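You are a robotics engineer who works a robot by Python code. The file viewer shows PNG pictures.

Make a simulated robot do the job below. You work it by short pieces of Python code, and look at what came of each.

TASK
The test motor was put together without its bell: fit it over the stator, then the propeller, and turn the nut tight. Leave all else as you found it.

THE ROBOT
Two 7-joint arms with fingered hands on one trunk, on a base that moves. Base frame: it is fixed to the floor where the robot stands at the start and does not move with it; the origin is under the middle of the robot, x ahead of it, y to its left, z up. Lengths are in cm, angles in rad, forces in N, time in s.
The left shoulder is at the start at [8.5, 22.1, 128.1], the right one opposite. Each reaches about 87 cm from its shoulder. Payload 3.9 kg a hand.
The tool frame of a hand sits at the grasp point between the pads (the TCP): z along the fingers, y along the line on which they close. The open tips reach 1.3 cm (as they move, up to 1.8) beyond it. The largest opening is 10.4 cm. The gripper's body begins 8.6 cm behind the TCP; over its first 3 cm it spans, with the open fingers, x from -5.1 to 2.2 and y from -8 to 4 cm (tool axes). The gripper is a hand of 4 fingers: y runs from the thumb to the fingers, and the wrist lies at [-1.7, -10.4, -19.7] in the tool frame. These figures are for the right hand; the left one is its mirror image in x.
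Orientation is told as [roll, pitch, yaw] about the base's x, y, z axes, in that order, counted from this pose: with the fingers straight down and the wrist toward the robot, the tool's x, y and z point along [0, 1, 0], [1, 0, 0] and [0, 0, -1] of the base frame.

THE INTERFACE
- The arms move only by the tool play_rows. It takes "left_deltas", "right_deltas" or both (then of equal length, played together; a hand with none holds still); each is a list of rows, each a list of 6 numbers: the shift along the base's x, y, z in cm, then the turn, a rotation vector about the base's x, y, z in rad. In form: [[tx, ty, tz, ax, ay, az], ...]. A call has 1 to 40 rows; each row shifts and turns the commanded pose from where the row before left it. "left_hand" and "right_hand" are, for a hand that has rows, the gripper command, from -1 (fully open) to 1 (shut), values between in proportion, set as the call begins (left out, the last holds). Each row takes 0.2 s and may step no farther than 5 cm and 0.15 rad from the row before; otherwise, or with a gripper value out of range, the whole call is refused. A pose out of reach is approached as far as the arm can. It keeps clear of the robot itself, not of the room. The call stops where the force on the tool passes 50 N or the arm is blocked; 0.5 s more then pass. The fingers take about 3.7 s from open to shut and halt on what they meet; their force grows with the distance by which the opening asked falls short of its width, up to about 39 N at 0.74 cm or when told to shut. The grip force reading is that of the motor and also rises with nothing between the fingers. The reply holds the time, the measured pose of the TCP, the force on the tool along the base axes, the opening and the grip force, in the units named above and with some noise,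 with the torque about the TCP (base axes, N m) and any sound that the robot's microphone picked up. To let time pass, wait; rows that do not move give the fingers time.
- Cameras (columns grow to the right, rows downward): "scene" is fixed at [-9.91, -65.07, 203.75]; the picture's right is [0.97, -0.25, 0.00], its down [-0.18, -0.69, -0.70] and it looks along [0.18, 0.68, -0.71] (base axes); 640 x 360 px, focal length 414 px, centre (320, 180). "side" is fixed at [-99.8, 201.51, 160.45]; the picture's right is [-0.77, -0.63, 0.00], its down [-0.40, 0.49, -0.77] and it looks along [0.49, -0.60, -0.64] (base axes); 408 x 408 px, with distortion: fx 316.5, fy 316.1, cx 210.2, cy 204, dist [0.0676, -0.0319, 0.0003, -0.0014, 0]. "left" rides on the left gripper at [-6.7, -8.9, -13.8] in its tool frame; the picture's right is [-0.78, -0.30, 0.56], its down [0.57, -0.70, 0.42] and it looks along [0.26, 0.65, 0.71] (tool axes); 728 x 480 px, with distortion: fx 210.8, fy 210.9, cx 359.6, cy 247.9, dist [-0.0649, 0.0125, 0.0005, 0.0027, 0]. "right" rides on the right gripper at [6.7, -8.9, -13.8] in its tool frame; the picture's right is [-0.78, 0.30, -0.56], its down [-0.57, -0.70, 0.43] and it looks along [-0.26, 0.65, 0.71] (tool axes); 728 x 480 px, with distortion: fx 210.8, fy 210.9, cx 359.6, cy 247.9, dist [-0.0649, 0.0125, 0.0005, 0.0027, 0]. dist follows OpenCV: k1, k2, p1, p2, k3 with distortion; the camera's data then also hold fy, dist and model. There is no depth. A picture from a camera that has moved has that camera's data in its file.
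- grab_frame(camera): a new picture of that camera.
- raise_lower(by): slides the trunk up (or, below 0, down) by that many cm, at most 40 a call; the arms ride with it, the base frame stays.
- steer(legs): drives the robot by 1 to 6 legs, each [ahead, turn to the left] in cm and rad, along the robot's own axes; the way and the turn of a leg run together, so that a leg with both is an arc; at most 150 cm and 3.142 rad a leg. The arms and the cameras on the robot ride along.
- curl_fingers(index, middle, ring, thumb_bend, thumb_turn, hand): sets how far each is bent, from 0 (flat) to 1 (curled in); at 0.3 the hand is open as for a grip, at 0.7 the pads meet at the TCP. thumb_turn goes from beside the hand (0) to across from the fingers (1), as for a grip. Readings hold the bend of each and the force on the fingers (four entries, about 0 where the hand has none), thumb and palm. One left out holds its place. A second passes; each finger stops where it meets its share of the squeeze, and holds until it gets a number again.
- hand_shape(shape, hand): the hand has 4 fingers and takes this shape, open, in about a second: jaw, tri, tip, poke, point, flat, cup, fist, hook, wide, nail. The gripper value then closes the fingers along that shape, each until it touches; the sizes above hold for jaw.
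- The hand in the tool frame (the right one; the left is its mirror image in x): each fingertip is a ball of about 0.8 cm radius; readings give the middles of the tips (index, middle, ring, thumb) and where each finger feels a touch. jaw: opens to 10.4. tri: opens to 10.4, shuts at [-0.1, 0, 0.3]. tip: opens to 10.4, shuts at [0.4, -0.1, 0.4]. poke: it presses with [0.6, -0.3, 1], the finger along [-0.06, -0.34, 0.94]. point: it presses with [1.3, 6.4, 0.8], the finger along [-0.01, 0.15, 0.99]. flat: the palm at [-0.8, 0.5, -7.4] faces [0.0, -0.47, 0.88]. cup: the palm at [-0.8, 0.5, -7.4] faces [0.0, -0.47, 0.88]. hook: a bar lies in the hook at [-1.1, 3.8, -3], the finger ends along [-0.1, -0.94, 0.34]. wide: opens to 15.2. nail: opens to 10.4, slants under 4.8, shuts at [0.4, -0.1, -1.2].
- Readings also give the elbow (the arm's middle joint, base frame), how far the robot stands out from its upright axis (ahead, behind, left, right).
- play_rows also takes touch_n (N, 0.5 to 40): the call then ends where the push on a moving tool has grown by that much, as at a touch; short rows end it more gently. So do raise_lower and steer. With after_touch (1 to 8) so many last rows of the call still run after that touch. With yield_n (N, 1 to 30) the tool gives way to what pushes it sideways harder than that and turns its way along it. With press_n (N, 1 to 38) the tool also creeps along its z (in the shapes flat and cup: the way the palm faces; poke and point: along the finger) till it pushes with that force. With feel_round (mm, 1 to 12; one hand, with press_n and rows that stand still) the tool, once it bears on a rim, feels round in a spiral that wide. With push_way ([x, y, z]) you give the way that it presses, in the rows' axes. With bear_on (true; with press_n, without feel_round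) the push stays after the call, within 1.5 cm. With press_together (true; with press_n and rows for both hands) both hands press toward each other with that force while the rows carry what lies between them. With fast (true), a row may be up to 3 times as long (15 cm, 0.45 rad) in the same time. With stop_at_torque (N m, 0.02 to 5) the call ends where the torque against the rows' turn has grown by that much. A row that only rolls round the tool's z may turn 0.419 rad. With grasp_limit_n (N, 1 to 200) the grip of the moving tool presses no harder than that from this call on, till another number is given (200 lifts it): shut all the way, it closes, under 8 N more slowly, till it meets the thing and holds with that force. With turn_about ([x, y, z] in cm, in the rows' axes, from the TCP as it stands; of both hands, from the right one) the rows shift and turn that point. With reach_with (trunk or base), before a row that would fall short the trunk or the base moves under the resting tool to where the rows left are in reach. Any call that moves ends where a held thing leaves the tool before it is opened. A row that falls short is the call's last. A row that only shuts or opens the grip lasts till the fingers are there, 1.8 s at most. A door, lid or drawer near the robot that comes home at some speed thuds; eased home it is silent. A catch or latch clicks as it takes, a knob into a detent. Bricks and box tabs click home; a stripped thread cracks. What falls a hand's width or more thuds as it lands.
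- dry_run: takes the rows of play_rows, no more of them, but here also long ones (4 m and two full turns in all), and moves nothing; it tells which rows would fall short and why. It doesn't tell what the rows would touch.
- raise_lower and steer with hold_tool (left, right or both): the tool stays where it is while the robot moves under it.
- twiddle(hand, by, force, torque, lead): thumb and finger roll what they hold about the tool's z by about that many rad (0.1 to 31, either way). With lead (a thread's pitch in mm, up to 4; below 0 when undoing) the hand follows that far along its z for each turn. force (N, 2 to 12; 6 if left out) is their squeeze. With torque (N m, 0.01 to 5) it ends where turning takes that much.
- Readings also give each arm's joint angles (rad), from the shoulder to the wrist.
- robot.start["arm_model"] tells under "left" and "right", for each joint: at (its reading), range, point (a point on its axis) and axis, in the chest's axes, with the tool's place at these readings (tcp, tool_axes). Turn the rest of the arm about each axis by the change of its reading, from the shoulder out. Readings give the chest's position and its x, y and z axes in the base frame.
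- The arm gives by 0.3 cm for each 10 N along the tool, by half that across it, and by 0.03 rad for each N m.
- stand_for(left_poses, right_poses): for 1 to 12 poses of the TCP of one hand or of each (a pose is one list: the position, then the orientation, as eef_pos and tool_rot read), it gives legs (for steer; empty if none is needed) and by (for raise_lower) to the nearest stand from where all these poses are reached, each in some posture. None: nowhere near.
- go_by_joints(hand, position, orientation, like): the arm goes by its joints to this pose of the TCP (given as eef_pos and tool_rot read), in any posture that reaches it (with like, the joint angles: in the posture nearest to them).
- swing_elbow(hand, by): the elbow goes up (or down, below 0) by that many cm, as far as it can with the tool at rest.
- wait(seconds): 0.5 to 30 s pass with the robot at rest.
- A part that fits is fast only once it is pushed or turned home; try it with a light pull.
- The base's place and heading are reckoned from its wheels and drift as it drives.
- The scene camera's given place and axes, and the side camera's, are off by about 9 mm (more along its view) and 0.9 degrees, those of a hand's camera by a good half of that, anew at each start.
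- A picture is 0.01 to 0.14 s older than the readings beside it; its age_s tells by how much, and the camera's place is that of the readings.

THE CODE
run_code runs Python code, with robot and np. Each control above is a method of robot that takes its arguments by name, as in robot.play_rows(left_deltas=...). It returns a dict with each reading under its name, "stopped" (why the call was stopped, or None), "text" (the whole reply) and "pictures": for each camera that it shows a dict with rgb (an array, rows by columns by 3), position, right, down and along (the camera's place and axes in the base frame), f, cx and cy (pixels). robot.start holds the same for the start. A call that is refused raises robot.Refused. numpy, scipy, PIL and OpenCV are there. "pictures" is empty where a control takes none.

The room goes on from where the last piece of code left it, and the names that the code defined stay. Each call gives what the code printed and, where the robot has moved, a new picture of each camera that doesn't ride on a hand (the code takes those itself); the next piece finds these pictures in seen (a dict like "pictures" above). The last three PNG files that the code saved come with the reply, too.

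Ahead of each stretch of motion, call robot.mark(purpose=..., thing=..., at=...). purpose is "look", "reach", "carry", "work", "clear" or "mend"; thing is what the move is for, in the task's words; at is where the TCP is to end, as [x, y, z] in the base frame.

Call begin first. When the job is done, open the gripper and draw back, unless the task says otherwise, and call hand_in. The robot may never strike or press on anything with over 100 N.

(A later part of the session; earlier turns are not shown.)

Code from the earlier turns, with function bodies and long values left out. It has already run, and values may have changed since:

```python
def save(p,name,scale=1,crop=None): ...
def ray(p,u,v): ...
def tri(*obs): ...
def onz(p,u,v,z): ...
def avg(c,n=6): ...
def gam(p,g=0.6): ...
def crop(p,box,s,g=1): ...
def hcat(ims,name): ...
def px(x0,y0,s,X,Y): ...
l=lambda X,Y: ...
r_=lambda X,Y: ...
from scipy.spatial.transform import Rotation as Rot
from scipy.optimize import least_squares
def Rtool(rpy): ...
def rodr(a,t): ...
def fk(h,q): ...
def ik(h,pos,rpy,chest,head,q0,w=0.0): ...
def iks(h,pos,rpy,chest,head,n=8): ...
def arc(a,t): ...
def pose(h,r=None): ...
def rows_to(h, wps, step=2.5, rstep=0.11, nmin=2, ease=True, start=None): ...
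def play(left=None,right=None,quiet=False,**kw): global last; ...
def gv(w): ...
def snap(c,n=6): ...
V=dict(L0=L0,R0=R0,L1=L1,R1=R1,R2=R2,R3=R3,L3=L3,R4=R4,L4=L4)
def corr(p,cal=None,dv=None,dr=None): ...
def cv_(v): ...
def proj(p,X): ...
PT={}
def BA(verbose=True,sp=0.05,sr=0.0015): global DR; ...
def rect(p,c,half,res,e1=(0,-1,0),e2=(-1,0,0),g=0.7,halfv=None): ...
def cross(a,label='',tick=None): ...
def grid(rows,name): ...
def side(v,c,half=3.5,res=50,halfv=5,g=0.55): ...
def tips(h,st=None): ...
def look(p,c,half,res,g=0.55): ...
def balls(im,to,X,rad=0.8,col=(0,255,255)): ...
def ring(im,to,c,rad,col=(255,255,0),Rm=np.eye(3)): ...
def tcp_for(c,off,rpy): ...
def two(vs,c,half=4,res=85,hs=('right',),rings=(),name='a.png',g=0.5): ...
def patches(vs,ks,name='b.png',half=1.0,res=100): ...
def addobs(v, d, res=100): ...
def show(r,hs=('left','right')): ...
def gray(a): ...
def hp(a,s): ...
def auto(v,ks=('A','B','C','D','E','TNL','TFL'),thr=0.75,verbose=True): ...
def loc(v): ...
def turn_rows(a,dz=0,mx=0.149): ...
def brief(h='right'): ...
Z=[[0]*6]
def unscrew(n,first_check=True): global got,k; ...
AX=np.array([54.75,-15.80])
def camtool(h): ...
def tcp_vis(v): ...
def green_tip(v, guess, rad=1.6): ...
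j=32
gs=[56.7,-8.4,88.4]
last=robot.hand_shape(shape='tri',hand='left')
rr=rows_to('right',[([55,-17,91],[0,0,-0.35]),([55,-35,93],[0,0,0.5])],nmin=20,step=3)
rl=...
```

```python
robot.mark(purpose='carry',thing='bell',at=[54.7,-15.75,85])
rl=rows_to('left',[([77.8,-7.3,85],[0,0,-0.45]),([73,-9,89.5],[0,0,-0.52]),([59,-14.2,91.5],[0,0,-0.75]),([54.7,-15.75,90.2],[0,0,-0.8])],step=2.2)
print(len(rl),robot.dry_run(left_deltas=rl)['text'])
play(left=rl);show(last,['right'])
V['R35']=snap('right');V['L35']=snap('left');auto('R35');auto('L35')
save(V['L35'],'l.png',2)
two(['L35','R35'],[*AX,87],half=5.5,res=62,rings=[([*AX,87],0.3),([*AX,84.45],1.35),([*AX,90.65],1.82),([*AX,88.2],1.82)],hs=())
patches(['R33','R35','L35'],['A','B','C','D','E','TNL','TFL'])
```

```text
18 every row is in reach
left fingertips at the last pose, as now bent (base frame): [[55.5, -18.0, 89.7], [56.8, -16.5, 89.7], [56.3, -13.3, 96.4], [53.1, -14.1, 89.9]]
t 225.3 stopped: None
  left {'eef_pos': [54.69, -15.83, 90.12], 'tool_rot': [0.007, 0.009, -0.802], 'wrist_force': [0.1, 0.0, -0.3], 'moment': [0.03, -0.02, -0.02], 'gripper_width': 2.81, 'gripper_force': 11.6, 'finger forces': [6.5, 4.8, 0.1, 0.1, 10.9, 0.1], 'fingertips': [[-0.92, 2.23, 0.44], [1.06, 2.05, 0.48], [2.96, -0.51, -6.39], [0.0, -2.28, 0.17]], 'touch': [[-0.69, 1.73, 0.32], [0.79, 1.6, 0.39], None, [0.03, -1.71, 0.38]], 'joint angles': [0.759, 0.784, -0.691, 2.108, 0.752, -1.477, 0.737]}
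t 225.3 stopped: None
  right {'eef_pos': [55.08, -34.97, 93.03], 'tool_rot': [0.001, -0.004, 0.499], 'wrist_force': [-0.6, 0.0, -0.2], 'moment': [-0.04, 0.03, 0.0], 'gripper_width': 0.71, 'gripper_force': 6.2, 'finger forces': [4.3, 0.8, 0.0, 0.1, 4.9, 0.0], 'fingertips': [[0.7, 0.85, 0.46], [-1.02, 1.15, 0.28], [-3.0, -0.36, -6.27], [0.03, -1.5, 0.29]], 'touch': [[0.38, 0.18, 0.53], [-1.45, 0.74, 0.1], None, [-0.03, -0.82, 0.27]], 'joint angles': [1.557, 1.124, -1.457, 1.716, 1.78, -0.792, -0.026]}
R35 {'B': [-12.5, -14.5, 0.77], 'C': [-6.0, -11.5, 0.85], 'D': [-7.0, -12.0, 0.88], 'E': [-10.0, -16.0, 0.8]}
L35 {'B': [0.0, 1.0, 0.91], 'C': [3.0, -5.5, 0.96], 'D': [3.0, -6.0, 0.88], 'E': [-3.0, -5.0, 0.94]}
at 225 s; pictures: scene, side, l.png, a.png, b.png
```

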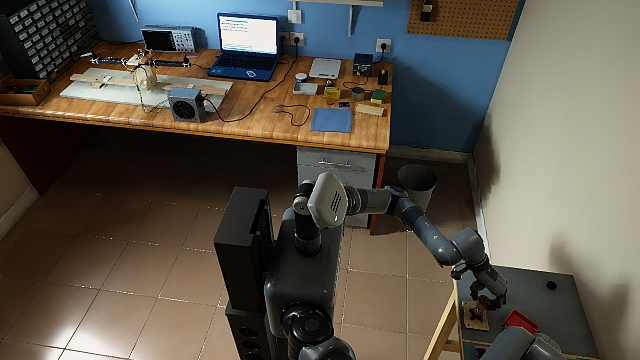

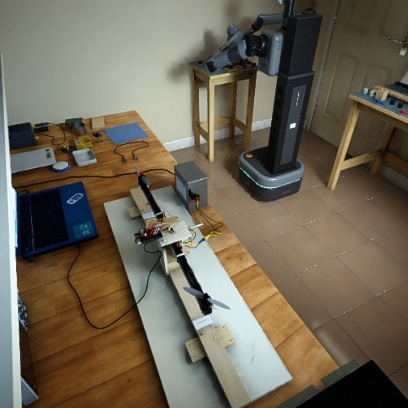

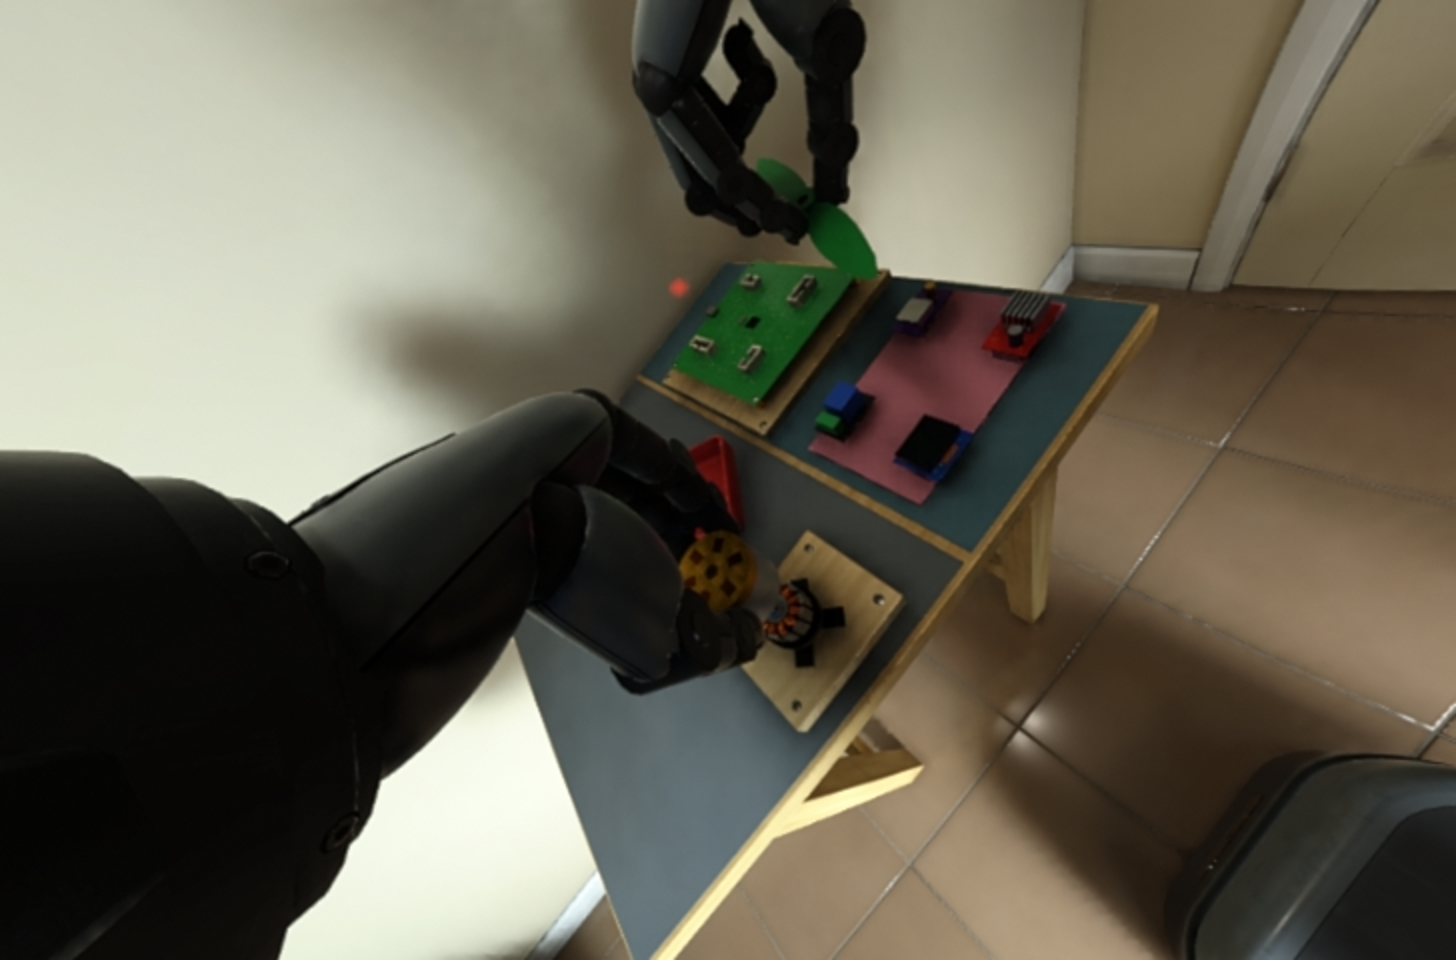

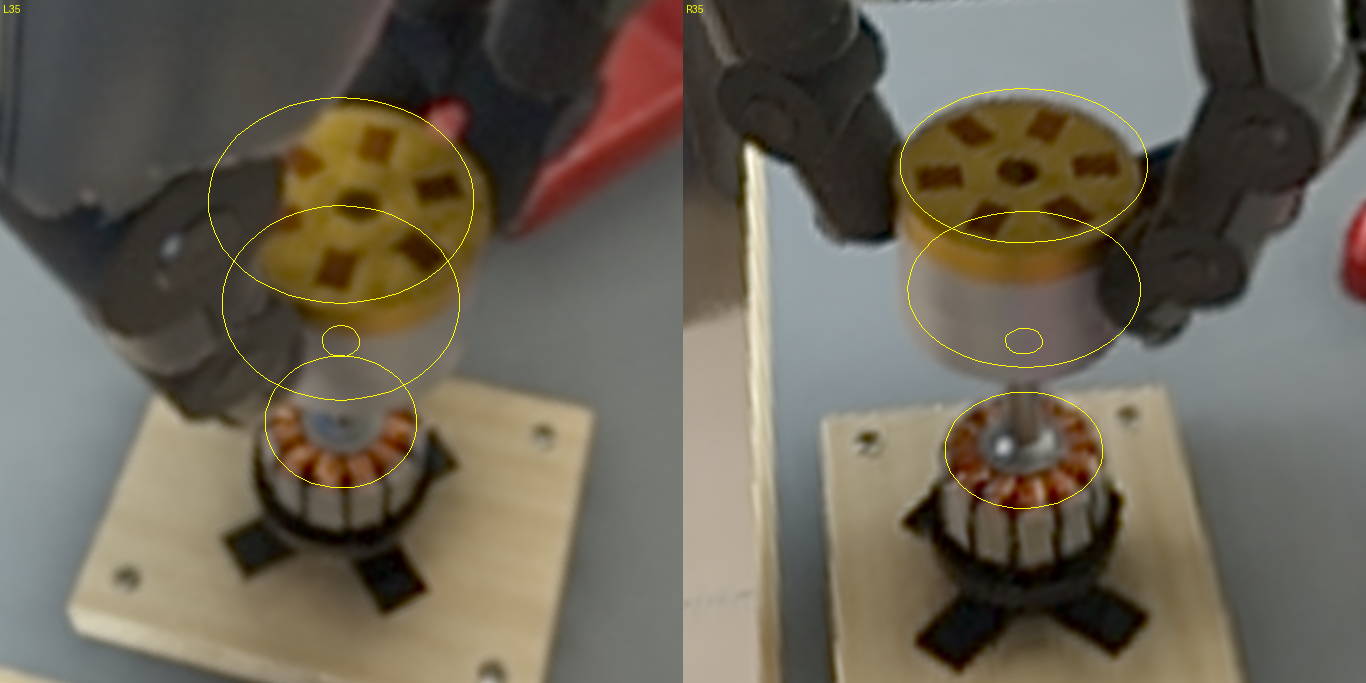

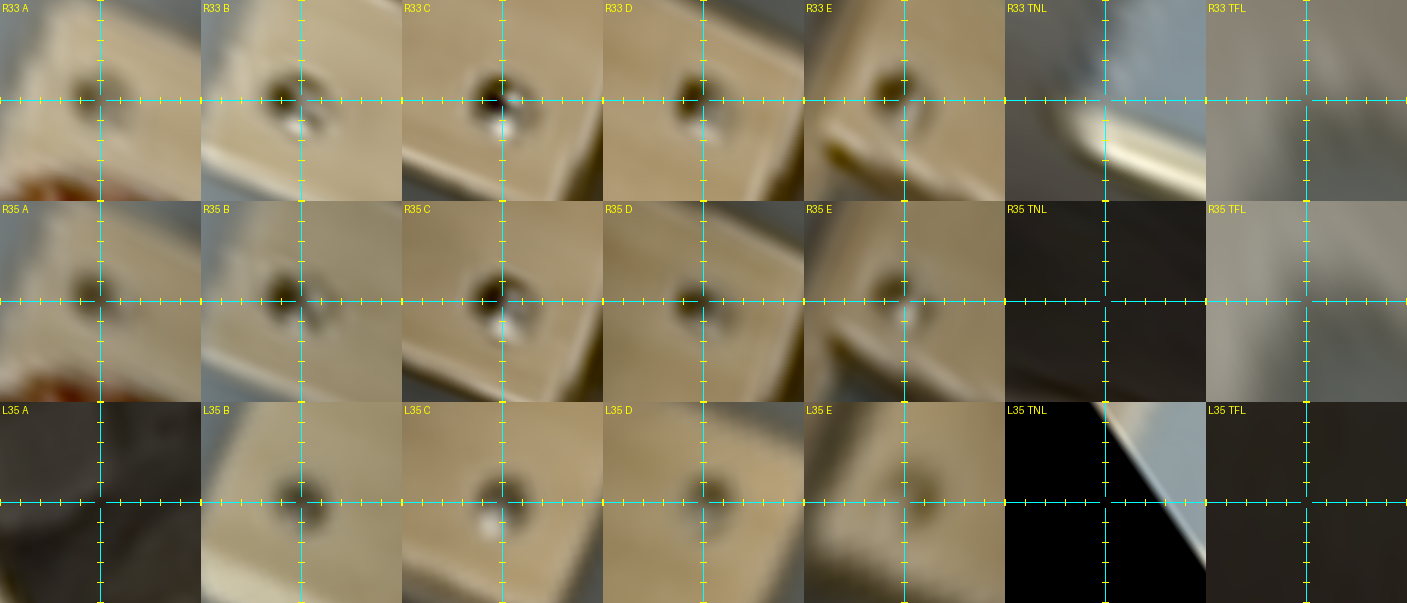

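```python
_,toL,bL=look(cv_('L35'),[*AX,87],5.5,62);_,toR,bR=look(cv_('R35'),[*AX,87],5.5,62)
def t2(a,b): return tri((cv_('L35'),*bL(*a)),(cv_('R35'),*bR(b[0]-683,b[1])))
print('top',t2((360,204),(1018,171)))
Ls=[(377,146),(438,188),(414,251),(336,269),(302,163)];Rs=[(1048,126),(1095,165),(1067,211),(990,217),(939,177),(968,130)]
def model(x):
    Rm=Rot.from_rotvec([x[3],x[4],0]).as_matrix();a=x[5]+np.arange(6)*np.pi/3
    return x[:3]+np.stack([x[6]*np.cos(a),x[6]*np.sin(a),0*a],1)@Rm.T
def f(x):
    X=model(x);o=[toL(x[:3])[0][0]-[360,204],toR(x[:3])[0][0]-[335,171]]
    for to,pts in((toL,np.array(Ls[:4])),(toR,np.array(Rs)-[683,0])):
        uv=to(X)[0]
        for q in pts:o.append(uv[np.linalg.norm(uv-q,axis=1).argmin()]-q)
    return np.concatenate(o)
s=min((least_squares(f,[54.6,-16.1,90.6,0,0,a,1.2]) for a in(0,.3,.6,.9)),key=lambda s:s.cost);print(s.x,s.fun.round(0))
x=s.x;Rm=Rot.from_rotvec([x[3],x[4],0]).as_matrix()
ims=[]
for v in['L35','R35']:
    im,to,bk=look(cv_(v),[*AX,87],4.2,82,0.45)
    ring(im,to,x[:3],1.8,Rm=Rm);ring(im,to,x[:3]-2.5*Rm[:,2],1.8,Rm=Rm);ring(im,to,x[:3]-[0,0,2.5],1.8,col=(0,255,255));ring(im,to,[*AX,84.45],1.35);ring(im,to,[*AX,82.7],1.65);ims.append(im)
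grid([ims],'a.png')
```

```text
top (array([ 54.51, -16.02,  90.72]), [0.01, 0.01])
[ 54.527 -15.984  90.697   0.03    0.007   0.642   1.139] [-3. -1. -1. -0. -0. -2. -2.  0.  4. -0. -0. -2. -2.  0. -1.  0. -0.  1. -3.  1.  1. -0.  3.  2.]
at 225 s; pictures: a.png
```

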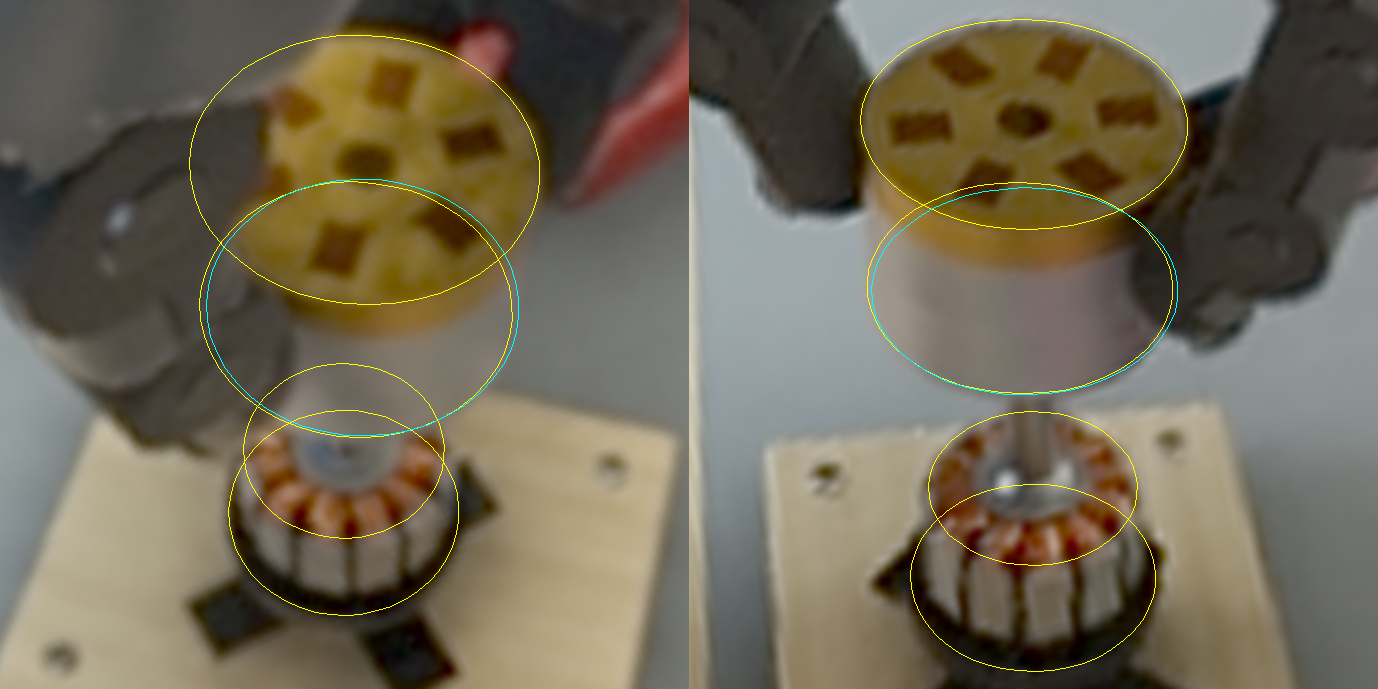

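```python
play(left=[[0.06,0.047,-0.4,-0.004,-0.0023,0]]*3+[[0,0,-0.4,0,0,0]]*4,touch_n=3)
V['R36']=snap('right');V['L36']=snap('left');auto('R36');auto('L36')
def bellview(j,z,name='a.png'):
    two([f'L{j}',f'R{j}'],[*AX,85.5],half=4,res=85,rings=[([54.69,-15.83,z],1.8),([54.69,-15.83,z],0.3),([54.69,-15.83,z-2.5],1.8),([54.69,-15.83,82.7],1.65)],hs=(),name=name,g=0.45)
bellview(36,87.9)
```

```text
t 227.1 stopped: None
  left {'eef_pos': [54.87, -15.67, 87.47], 'tool_rot': [0.006, -0.009, -0.801], 'wrist_force': [-1.2, 0.0, -0.7], 'moment': [0.0, 0.03, 0.02], 'gripper_width': 2.7, 'gripper_force': 12.1, 'finger forces': [5.8, 5.0, 0.0, 0.0, 10.6, 0.1], 'fingertips': [[-0.92, 2.23, 0.44], [1.06, 2.05, 0.48], [2.96, -0.51, -6.39], [0.01, -2.28, 0.34]], 'touch': [[-0.73, 1.72, 0.38], [0.81, 1.62, 0.4], None, [0.1, -1.68, 0.33]], 'joint angles': [0.71, 0.798, -0.731, 2.103, 0.689, -1.398, 0.742]}
R36 {'B': [-12.5, -15.0, 0.77], 'C': [-6.0, -11.5, 0.87], 'D': [-7.0, -12.0, 0.88], 'E': [-9.0, -15.0, 0.83]}
L36 {'B': [-2.0, 4.0, 0.9], 'C': [2.0, -3.5, 0.95], 'D': [1.0, -3.0, 0.87], 'E': [-3.0, -4.5, 0.91]}
at 227 s; pictures: scene, side, a.png
```

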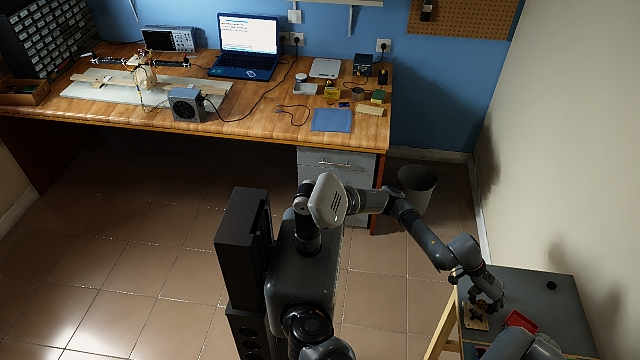

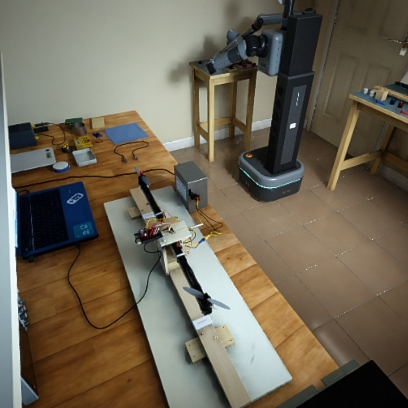

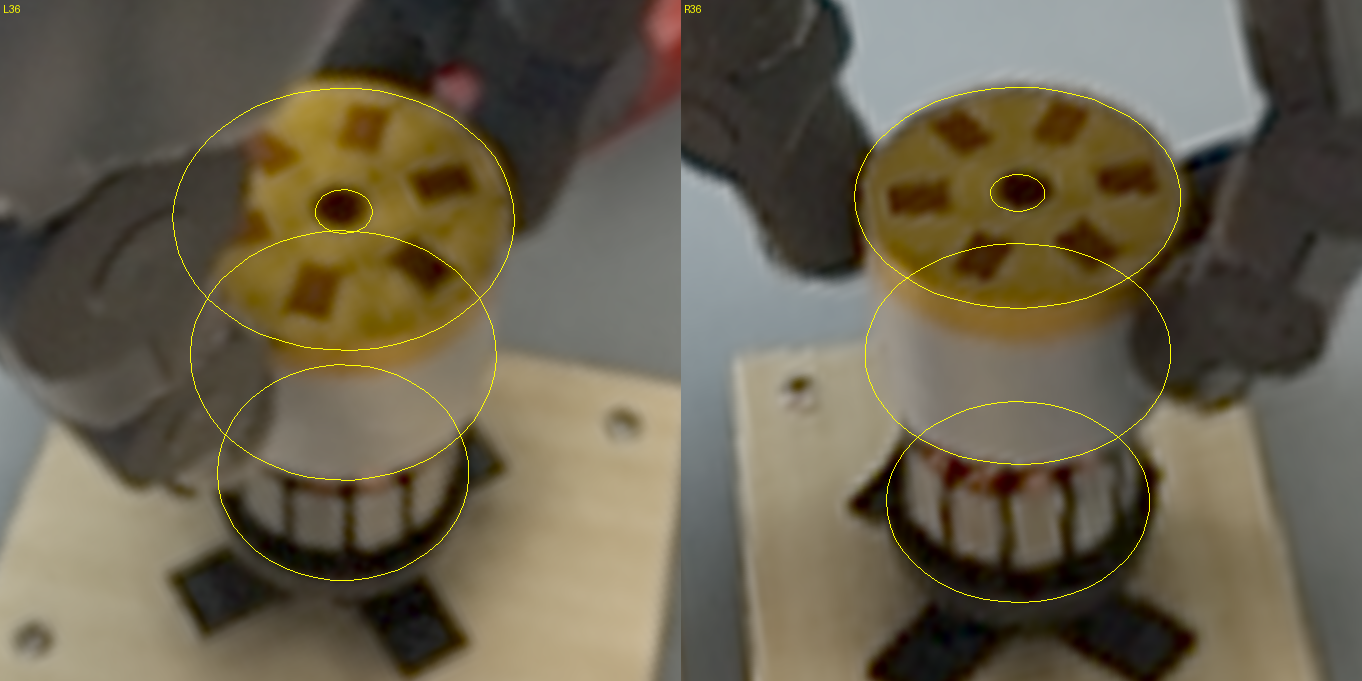

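```python
robot.mark(purpose='work',thing='bell',at=[54.85,-15.68,84.75])
play(left=[[-0.01,-0.01,-0.15,0,0,0]]*2+[[0,0,-0.15,0,0,0]]*19,touch_n=6)
V['R37']=snap('right');V['L37']=snap('left');auto('R37');auto('L37')
bellview(37,last['left_eef_pos'][2]+0.5)
```

```text
t 231.8 stopped: stopped in row 21 (left hand): the force on the tool changed by as much as was asked; the commanded pose now lies on the row's line, as far along as the tool got
  left {'eef_pos': [54.77, -15.64, 84.85], 'tool_rot': [0.006, -0.011, -0.801], 'wrist_force': [0.8, -1.0, 0.8], 'moment': [0.02, -0.01, -0.03], 'gripper_width': 2.68, 'gripper_force': 11.9, 'finger forces': [6.4, 5.5, 0.0, 0.1, 10.7, 0.0], 'fingertips': [[-0.92, 2.23, 0.44], [1.06, 2.05, 0.48], [2.96, -0.51, -6.39], [0.14, -2.29, 0.29]], 'touch': [[-0.72, 1.69, 0.45], [0.85, 1.64, 0.4], None, [0.15, -1.72, 0.28]], 'joint angles': [0.67, 0.789, -0.763, 2.086, 0.639, -1.351, 0.74]}
   {'stopped in row 21 (left hand)': "the force on the tool changed by as much as was asked; the commanded pose now lies on the row's line, as far along as the tool got"}
R37 {'C': [-6.5, -11.0, 0.84], 'D': [-7.0, -11.0, 0.83], 'E': [-9.0, -14.0, 0.85]}
L37 {'B': [-6.5, 4.0, 0.87], 'C': [0.0, -2.5, 0.95], 'D': [1.0, -4.0, 0.85], 'E': [0.0, -5.5, 0.92]}
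at 232 s; pictures: scene, side, a.png
```

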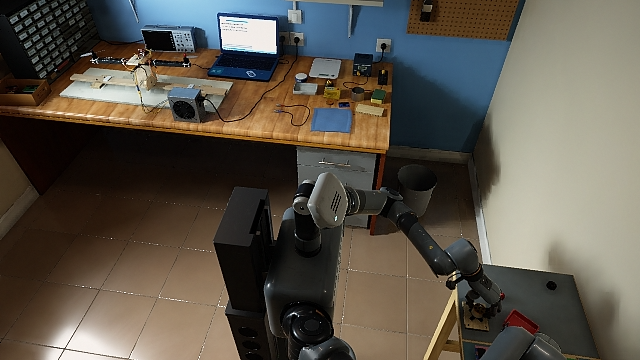

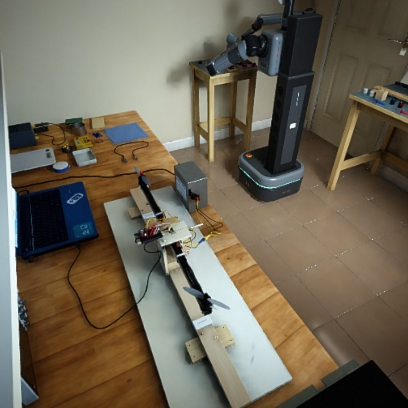

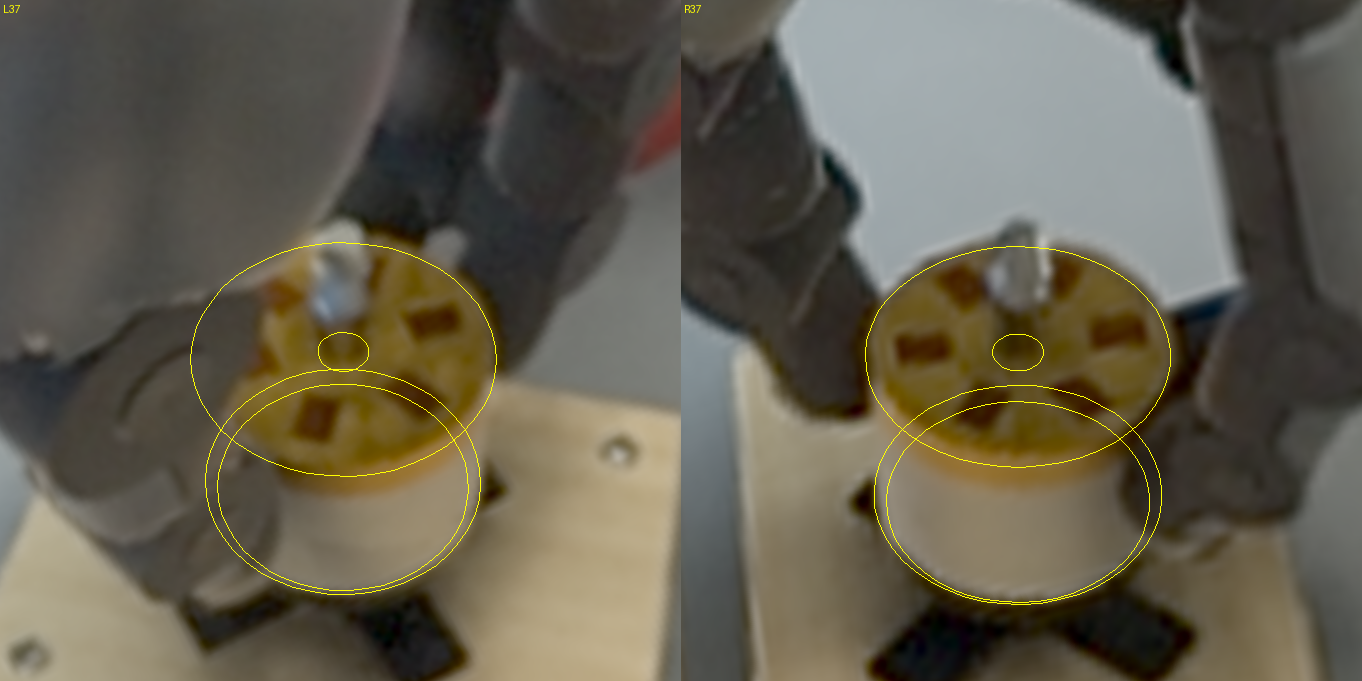

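```python
play(left=Z*6,press_n=12,grasp_limit_n=18)
V['R38']=snap('right');V['L38']=snap('left');auto('R38');auto('L38')
bellview(38,85.35)
grid([[cross(side(v,[54.69,-15.83,84.5],2.5,80,4),v,40) for v in ['R35','R37','R38']]],'b.png')
```

```text
t 233.1 stopped: None
  left {'eef_pos': [54.76, -15.86, 84.87], 'tool_rot': [0.008, -0.016, -0.798], 'wrist_force': [0.7, 2.1, 12.2], 'mean force': [0.1, 1.08, 8.91], 'moment': [0.03, 0.02, 0.02], 'gripper_width': 2.69, 'gripper_force': 17.9, 'finger forces': [10.3, 9.2, 0.0, 0.1, 19.6, 0.0], 'fingertips': [[-0.98, 2.16, 0.24], [1.19, 1.88, 0.42], [2.96, -0.51, -6.39], [0.14, -2.29, 0.29]], 'touch': [[-0.69, 1.55, 0.26], [0.77, 1.45, 0.25], None, [0.03, -1.75, 0.28]], 'joint angles': [0.667, 0.785, -0.766, 2.082, 0.628, -1.342, 0.74]}
R38 {'C': [1.5, -7.5, 0.86], 'D': [-1.0, -6.0, 0.87], 'E': [-4.0, -3.0, 0.82], 'TFL': [3.5, -1.5, 0.98]}
L38 {'B': [-1.0, 9.0, 0.86], 'C': [1.0, 2.5, 0.95], 'D': [2.0, 2.0, 0.84], 'E': [-3.0, 2.5, 0.91]}
at 233 s; pictures: scene, side, a.png, b.png
```

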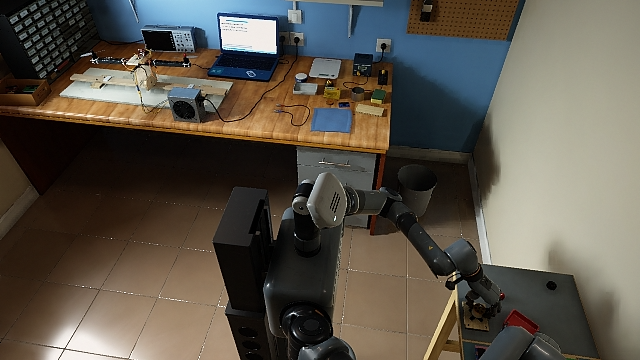

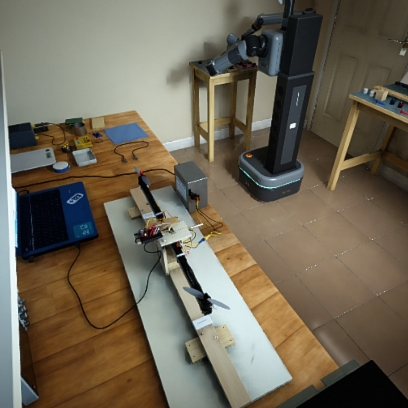

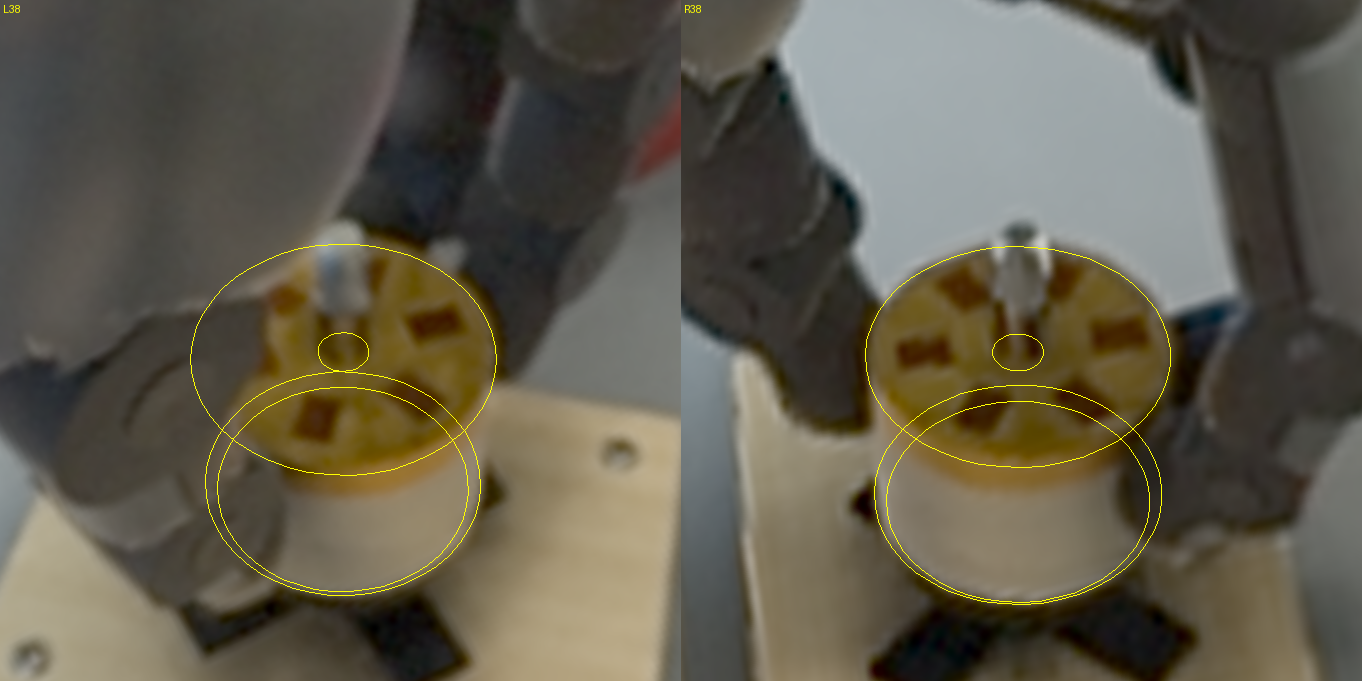

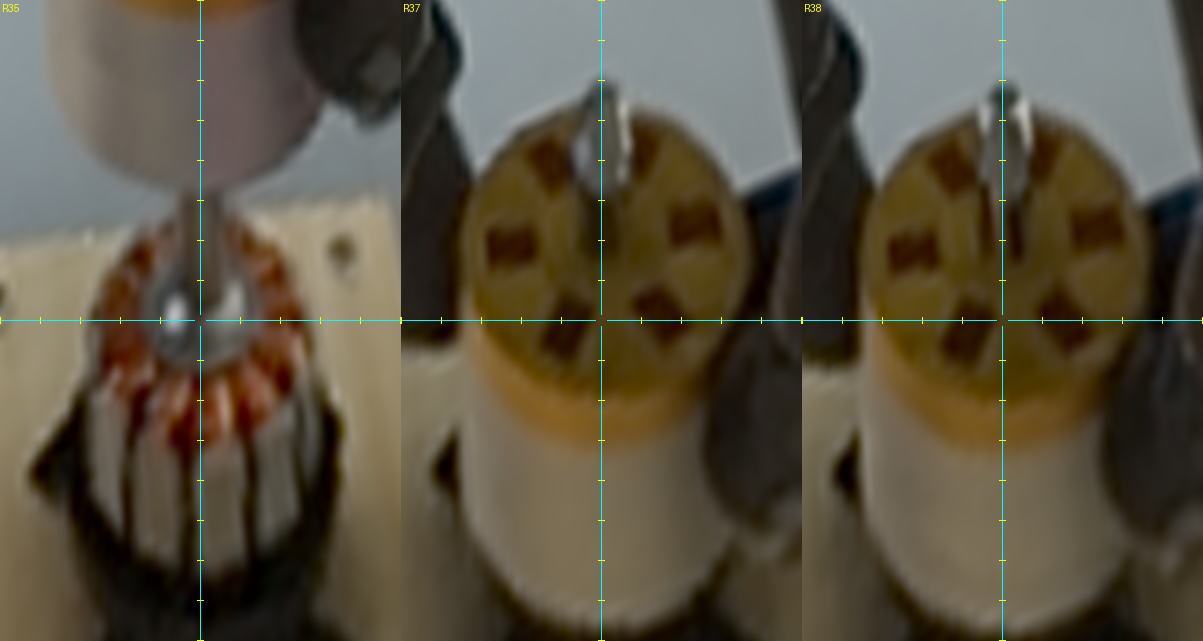

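```python
robot.mark(purpose='clear',thing='bell',at=[58.7,4.8,92])
play(left=Z+[[0,0,0.3,0,0,0],[0,0,0.7,0,0,0]]+[[0,0,1.3,0,0,0]]*3,left_hand=gv(5.2),quiet=True);brief('left');show(last,['right'])
V['R39']=snap('right');V['L39']=snap('left');auto('R39');auto('L39')
bellview(39,85.48,'b.png')
if not last['stopped']:
    robot.mark(purpose='carry',thing='propeller',at=[54.8,-15.55,86.5])
    rl=rows_to('left',[([55.5,-12,91.5],[0,0,-0.78]),([58.7,4.8,92],[0,0,-0.7])],nmin=13,step=3)
    rr=Z*3+rows_to('right',[([54.9,-19,91.5],[0,0,0.5]),([54.8,-15.55,89.8],[0,0,0.5])],nmin=15,step=3)
    play(rl,rr)
    V['R40']=snap('right',8);V['L40']=snap('left',8);auto('R40');auto('L40');print(tcp_vis('R40'))
    two(['L40','R40'],[*AX,87.5],rings=[([*AX,87],0.3),([*AX,85.48],1.8)],hs=(),g=0.4)
    two(['L40','R40'],[*AX,88],half=10,res=34,hs=(),name='c.png')
```

```text
235.7 None {'eef_pos': [54.75, -15.84, 89.03], 'tool_rot': [0.001, -0.007, -0.8], 'mean force': None, 'moment': [-0.03, 0.02, -0.04], 'gripper_width': 5.16, 'finger forces': [0.1, 0.0, 0.0, 0.0, 0.1, 0.0]} {}
t 235.7 stopped: None
  right {'eef_pos': [54.99, -35.01, 93.03], 'tool_rot': [0.001, -0.004, 0.499], 'wrist_force': [-0.1, -0.9, -0.4], 'moment': [0.0, -0.03, -0.01], 'gripper_width': 0.75, 'gripper_force': 5.5, 'finger forces': [4.1, 1.2, 0.0, 0.1, 4.9, 0.1], 'fingertips': [[0.7, 0.85, 0.46], [-1.12, 1.14, 0.41], [-3.0, -0.36, -6.27], [0.09, -1.32, 0.18]], 'touch': [[0.53, 0.46, 0.5], [-1.25, 0.64, 0.2], None, [-0.18, -0.8, 0.32]], 'joint angles': [1.557, 1.124, -1.457, 1.716, 1.78, -0.792, -0.026]}
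R39 {'B': [-1.0, -10.0, 0.75], 'C': [1.5, -10.0, 0.85], 'D': [0.0, -8.0, 0.89], 'E': [-5.0, -11.0, 0.82], 'TFL': [0.0, -7.5, 0.97]}
L39 {'B': [3.5, 3.0, 0.91], 'C': [7.0, -3.5, 0.95], 'D': [6.0, -4.0, 0.86], 'E': [2.0, -4.0, 0.92]}
t 239.8 stopped: None
  left {'eef_pos': [58.73, 4.87, 92.07], 'tool_rot': [0.0, -0.005, -0.706], 'wrist_force': [0.2, -0.5, -0.2], 'moment': [-0.01, -0.02, 0.01], 'gripper_width': 5.16, 'gripper_force': 0.0, 'finger forces': [0.0, 0.0, 0.0, 0.0, 0.1, 0.0], 'fingertips': [[-1.02, 3.34, 0.36], [1.1, 3.33, 0.44], [3.03, -0.71, -5.43], [0.0, -3.55, 0.33]], 'joint angles': [0.194, 1.192, -0.058, 2.29, 1.075, -1.335, 0.475]}
  right {'eef_pos': [54.77, -15.56, 89.84], 'tool_rot': [-0.001, -0.002, 0.499], 'wrist_force': [-0.4, 0.3, -0.4], 'moment': [0.04, 0.01, -0.01], 'gripper_width': 0.85, 'gripper_force': 5.7, 'finger forces': [3.6, 1.7, 0.0, 0.0, 5.3, 0.0], 'fingertips': [[0.7, 0.85, 0.46], [-1.18, 1.29, 0.35], [-3.0, -0.36, -6.27], [-0.07, -1.45, 0.2]], 'touch': [[0.5, 0.43, 0.51], [-1.26, 0.68, 0.13], None, [-0.18, -0.83, 0.18]], 'joint angles': [1.642, 0.826, -1.578, 1.883, 1.302, -0.726, 0.668]}
R40 {'B': [2.0, 0.0, 0.92], 'C': [-0.5, -1.5, 0.98], 'D': [0.0, -1.0, 0.83], 'E': [-4.0, -1.0, 0.97], 'TNL': [4.5, 1.0, 0.96]}
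L40 {'B': [-2.5, -4.0, 0.98], 'C': [-1.5, -2.5, 0.93], 'TNL': [-4.5, -6.5, 0.99]}
[ 54.75  -15.432  89.781]
at 240 s; pictures: scene, side, b.png, a.png, c.png
```

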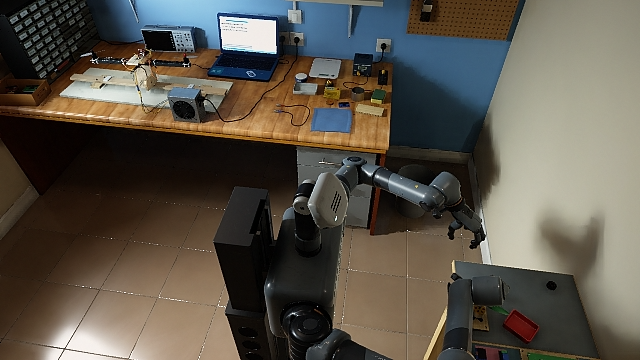

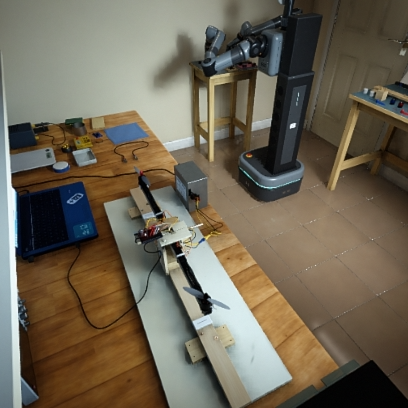

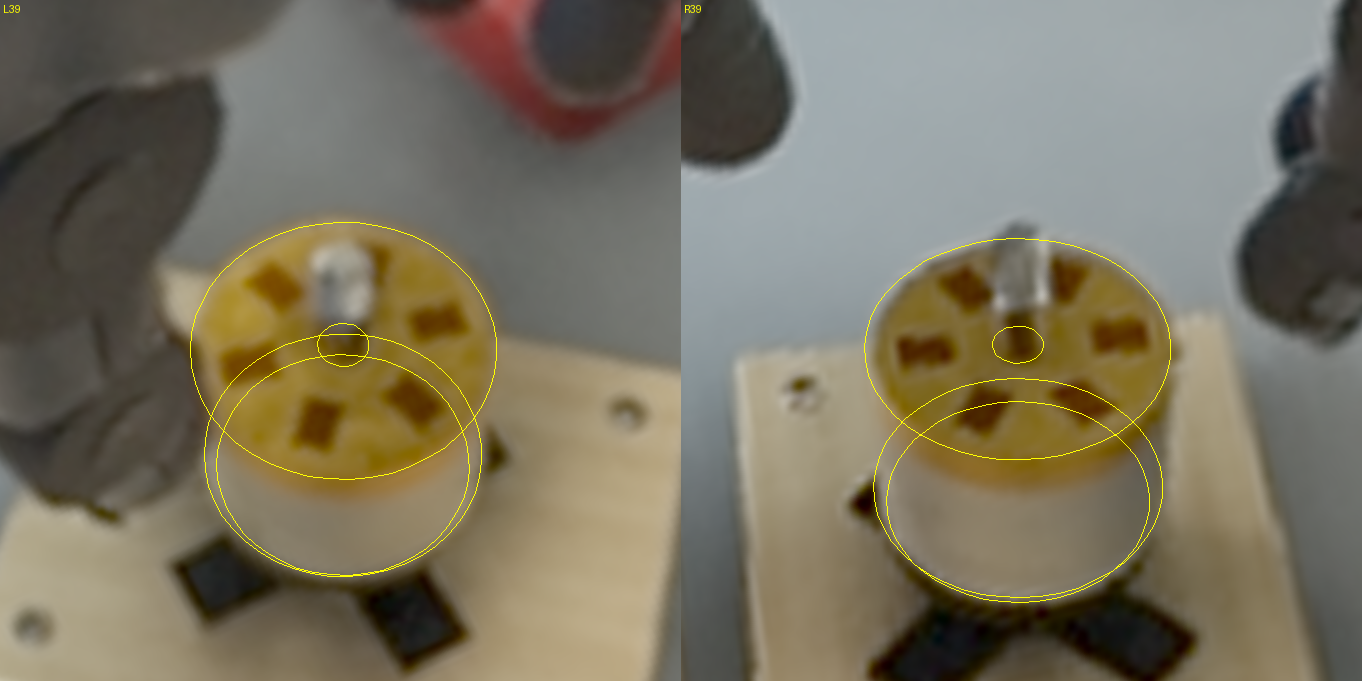

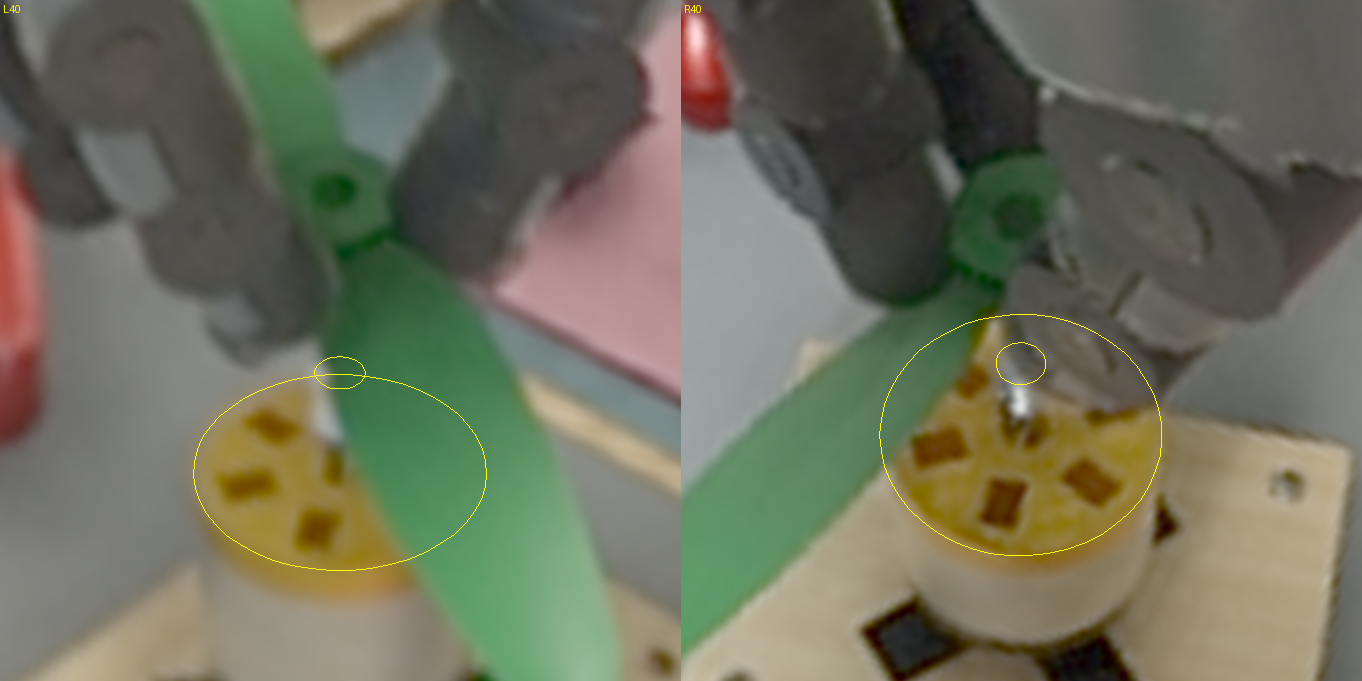

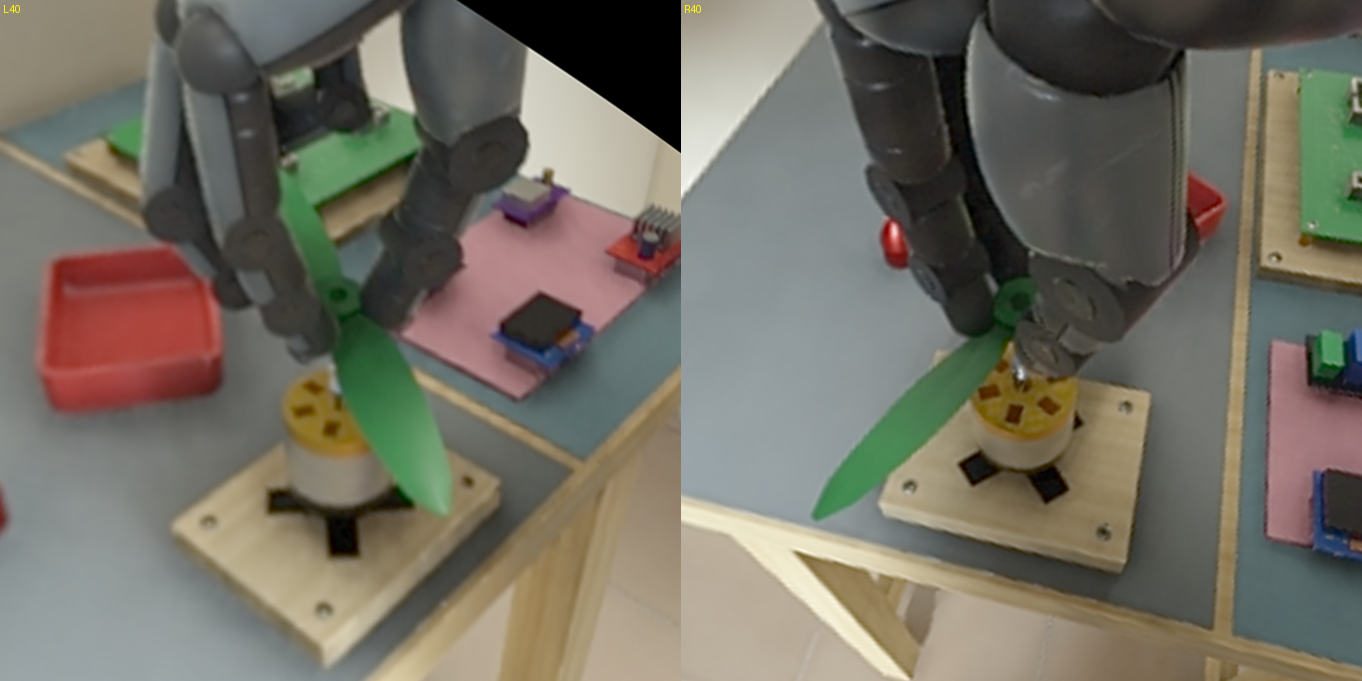

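```python
_,toL,bL=look(cv_('L40'),[*AX,87.5],4,85);_,toR,bR=look(cv_('R40'),[*AX,87.5],4,85)
def t2(a,b): return tri((cv_('L40'),*bL(*a)),(cv_('R40'),*bR(b[0]-681,b[1])))
hole=t2((336,190),(1017,213));print('hole',hole)
print('slots',t2((318,530),(939,446)),t2((247,484),(970,381)))
_,toL2,bL2=look(cv_('L40'),[*AX,88],10,34);_,toR2,bR2=look(cv_('R40'),[*AX,88],10,34)
tip=tri((cv_('L40'),*bL2(444,515)),(cv_('R40'),*bR2(815-681,518)));print('tip',tip)
def blade_roll(vs,c,tp):
    u=tp-c;Lb=np.linalg.norm(u);u/=Lb;w=np.cross([0,0,1],u);w/=np.linalg.norm(w);n=np.cross(u,w);best=[]
    for ph in np.radians(np.arange(-40,41,1.)):
        e=w*np.cos(ph)+n*np.sin(ph);ws=[]
        for v in vs:
            a=rect(cv_(v),c+u*4.6,1.2,30,u,e,1.0,2.0);g=(a[...,1]-np.maximum(a[...,0],a[...,2]))/(a.sum(2)+10)
            ws.append((g>0.5*np.median(g[55:66])).sum(0).mean()/30)
        best.append((np.std(ws)/np.mean(ws),np.degrees(ph),ws))
    return Lb,np.degrees(np.arcsin(u[2])),sorted(best)[0],[b for b in best if round(b[1]) in(-10,0,5,10,15,20,25)]
print(blade_roll(['L4','R4','R6','R3'],np.array([*AX,85.35]),PT['P1'].copy()))
print(blade_roll(['L40','R40'],hole[0]-[0,0,0.42],tip[0].copy()))
```

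```text
hole (array([ 54.82, -15.77,  89.72]), [0.05, 0.05])
slots (array([ 54.69, -14.73,  85.44]), [0.02, 0.02]) (array([ 55.75, -15.3 ,  85.32]), [0.05, 0.05])
tip (array([50.23, -9.92, 88.25]), [0.03, 0.03])
(np.float64(7.602498684987339), np.float64(0.17770134219034314), (np.float64(0.010594126144486253), np.float64(17.0), [np.float64(1.7420091324200913), np.float64(1.6931506849315068), np.float64(1.7305936073059363), np.float64(1.7164383561643837)]), [(np.float64(0.11614977100875257), np.float64(-10.0), [np.float64(1.139269406392694), np.float64(1.2748858447488585), np.float64(1.564840182648402), np.float64(1.3168949771689498)]), (np.float64(0.07806152059857456), np.float64(0.0), [np.float64(1.278538812785388), np.float64(1.363013698630137), np.float64(1.5794520547945206), np.float64(1.4031963470319633)]), (np.float64(0.05837502586057172), np.float64(5.0), [np.float64(1.3744292237442923), np.float64(1.432420091324201), np.float64(1.6077625570776255), np.float64(1.471689497716895)]), (np.float64(0.036957110168947066), np.float64(10.0), [np.float64(1.4972602739726029), np.float64(1.5246575342465754), np.float64(1.6497716894977168), np.float64(1.5534246575342465)]), (np.float64(0.014953183418522554), np.float64(14.999999999999998), [np.float64(1.6643835616438356), np.float64(1.6378995433789956), np.float64(1.7073059360730594), np.float64(1.6630136986301371)]), (np.float64(0.0228256408111591), np.float64(20.0), [np.float64(1.8831050228310502), np.float64(1.7853881278538812), np.float64(1.779908675799087), np.float64(1.8041095890410959)]), (np.float64(0.0583455054066788), np.float64(25.0), [np.float64(2.195890410958904), np.float64(1.9726027397260275), np.float64(1.8744292237442923), np.float64(1.9863013698630136)])])
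(np.float64(7.509533940265535), np.float64(-8.037561279191978), (np.float64(0.0005343307507346593), np.float64(21.0), [np.float64(1.7082191780821918), np.float64(1.7100456621004565)]), [(np.float64(0.24511192972513463), np.float64(-10.0), [np.float64(2.006392694063927), np.float64(1.2164383561643837)]), (np.float64(0.1718112987769365), np.float64(0.0), [np.float64(1.837442922374429), np.float64(1.2986301369863014)]), (np.float64(0.13464052287581696), np.float64(5.0), [np.float64(1.7835616438356163), np.float64(1.3602739726027397)]), (np.float64(0.09528585757271807), np.float64(10.0), [np.float64(1.7452054794520546), np.float64(1.4415525114155252)]), (np.float64(0.055400111919418064), np.float64(14.999999999999998), [np.float64(1.7223744292237444), np.float64(1.541552511415525)]), (np.float64(0.009310484415058707), np.float64(20.0), [np.float64(1.7077625570776256), np.float64(1.676255707762557)]), (np.float64(0.0405024352730069), np.float64(25.0), [np.float64(1.7091324200913243), np.float64(1.8534246575342466)])])
at 240 s; pictures: none, as the robot has not moved
```

```python
play(right=[[-0.07/5,-0.06/5,-1.1/5,0.145/5,0.04/5,0]]*5,turn_about=[0.07,-0.3,0.0])
V['R41']=snap('right',8);V['L41']=snap('left',8);auto('R41');auto('L41');print(tcp_vis('R41'))
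SH=np.array([54.75,-15.83])
two(['L41','R41'],[*SH,87.5],half=3,res=113,rings=[([*SH,88.62],0.3),([*SH,88.62],0.77),([*SH,85.45],1.8)],hs=(),g=0.4)
two(['L41','R41'],[*AX,88],half=10,res=34,hs=(),name='c.png')
j=41;gs=[50.1,-9.9,88.2];print(j,tri((cv_(f'L{j}'),*green_tip(f'L{j}',gs)),(cv_(f'R{j}'),*green_tip(f'R{j}',gs))))
```

```text
t 241.0 stopped: None
  right {'eef_pos': [54.73, -15.73, 88.8], 'tool_rot': [0.148, -0.033, 0.499], 'wrist_force': [1.0, 0.3, -0.1], 'moment': [0.0, 0.02, -0.02], 'gripper_width': 0.83, 'gripper_force': 5.2, 'finger forces': [4.0, 1.3, 0.1, 0.0, 5.0, 0.0], 'fingertips': [[0.7, 0.85, 0.46], [-1.18, 1.29, 0.35], [-3.0, -0.36, -6.27], [-0.07, -1.45, 0.2]], 'touch': [[0.46, 0.39, 0.5], [-1.31, 0.7, 0.09], None, [-0.07, -0.81, 0.39]], 'joint angles': [1.569, 0.848, -1.534, 1.845, 1.45, -0.644, 0.553]}
R41 {'B': [-1.5, -0.5, 0.97], 'C': [-4.0, 1.0, 0.97], 'D': [-4.0, 2.0, 0.88], 'E': [-5.0, 2.5, 0.95], 'TNL': [3.5, -0.5, 0.89]}
L41 {'B': [-2.5, -4.0, 0.98], 'C': [-3.0, -2.0, 0.96], 'TNL': [-5.5, -7.5, 1.0]}
[ 54.752 -15.62   88.783]
41 (array([50.19, -9.93, 88.53]), [0.01, 0.01])
at 241 s; pictures: scene, side, a.png, c.png
```

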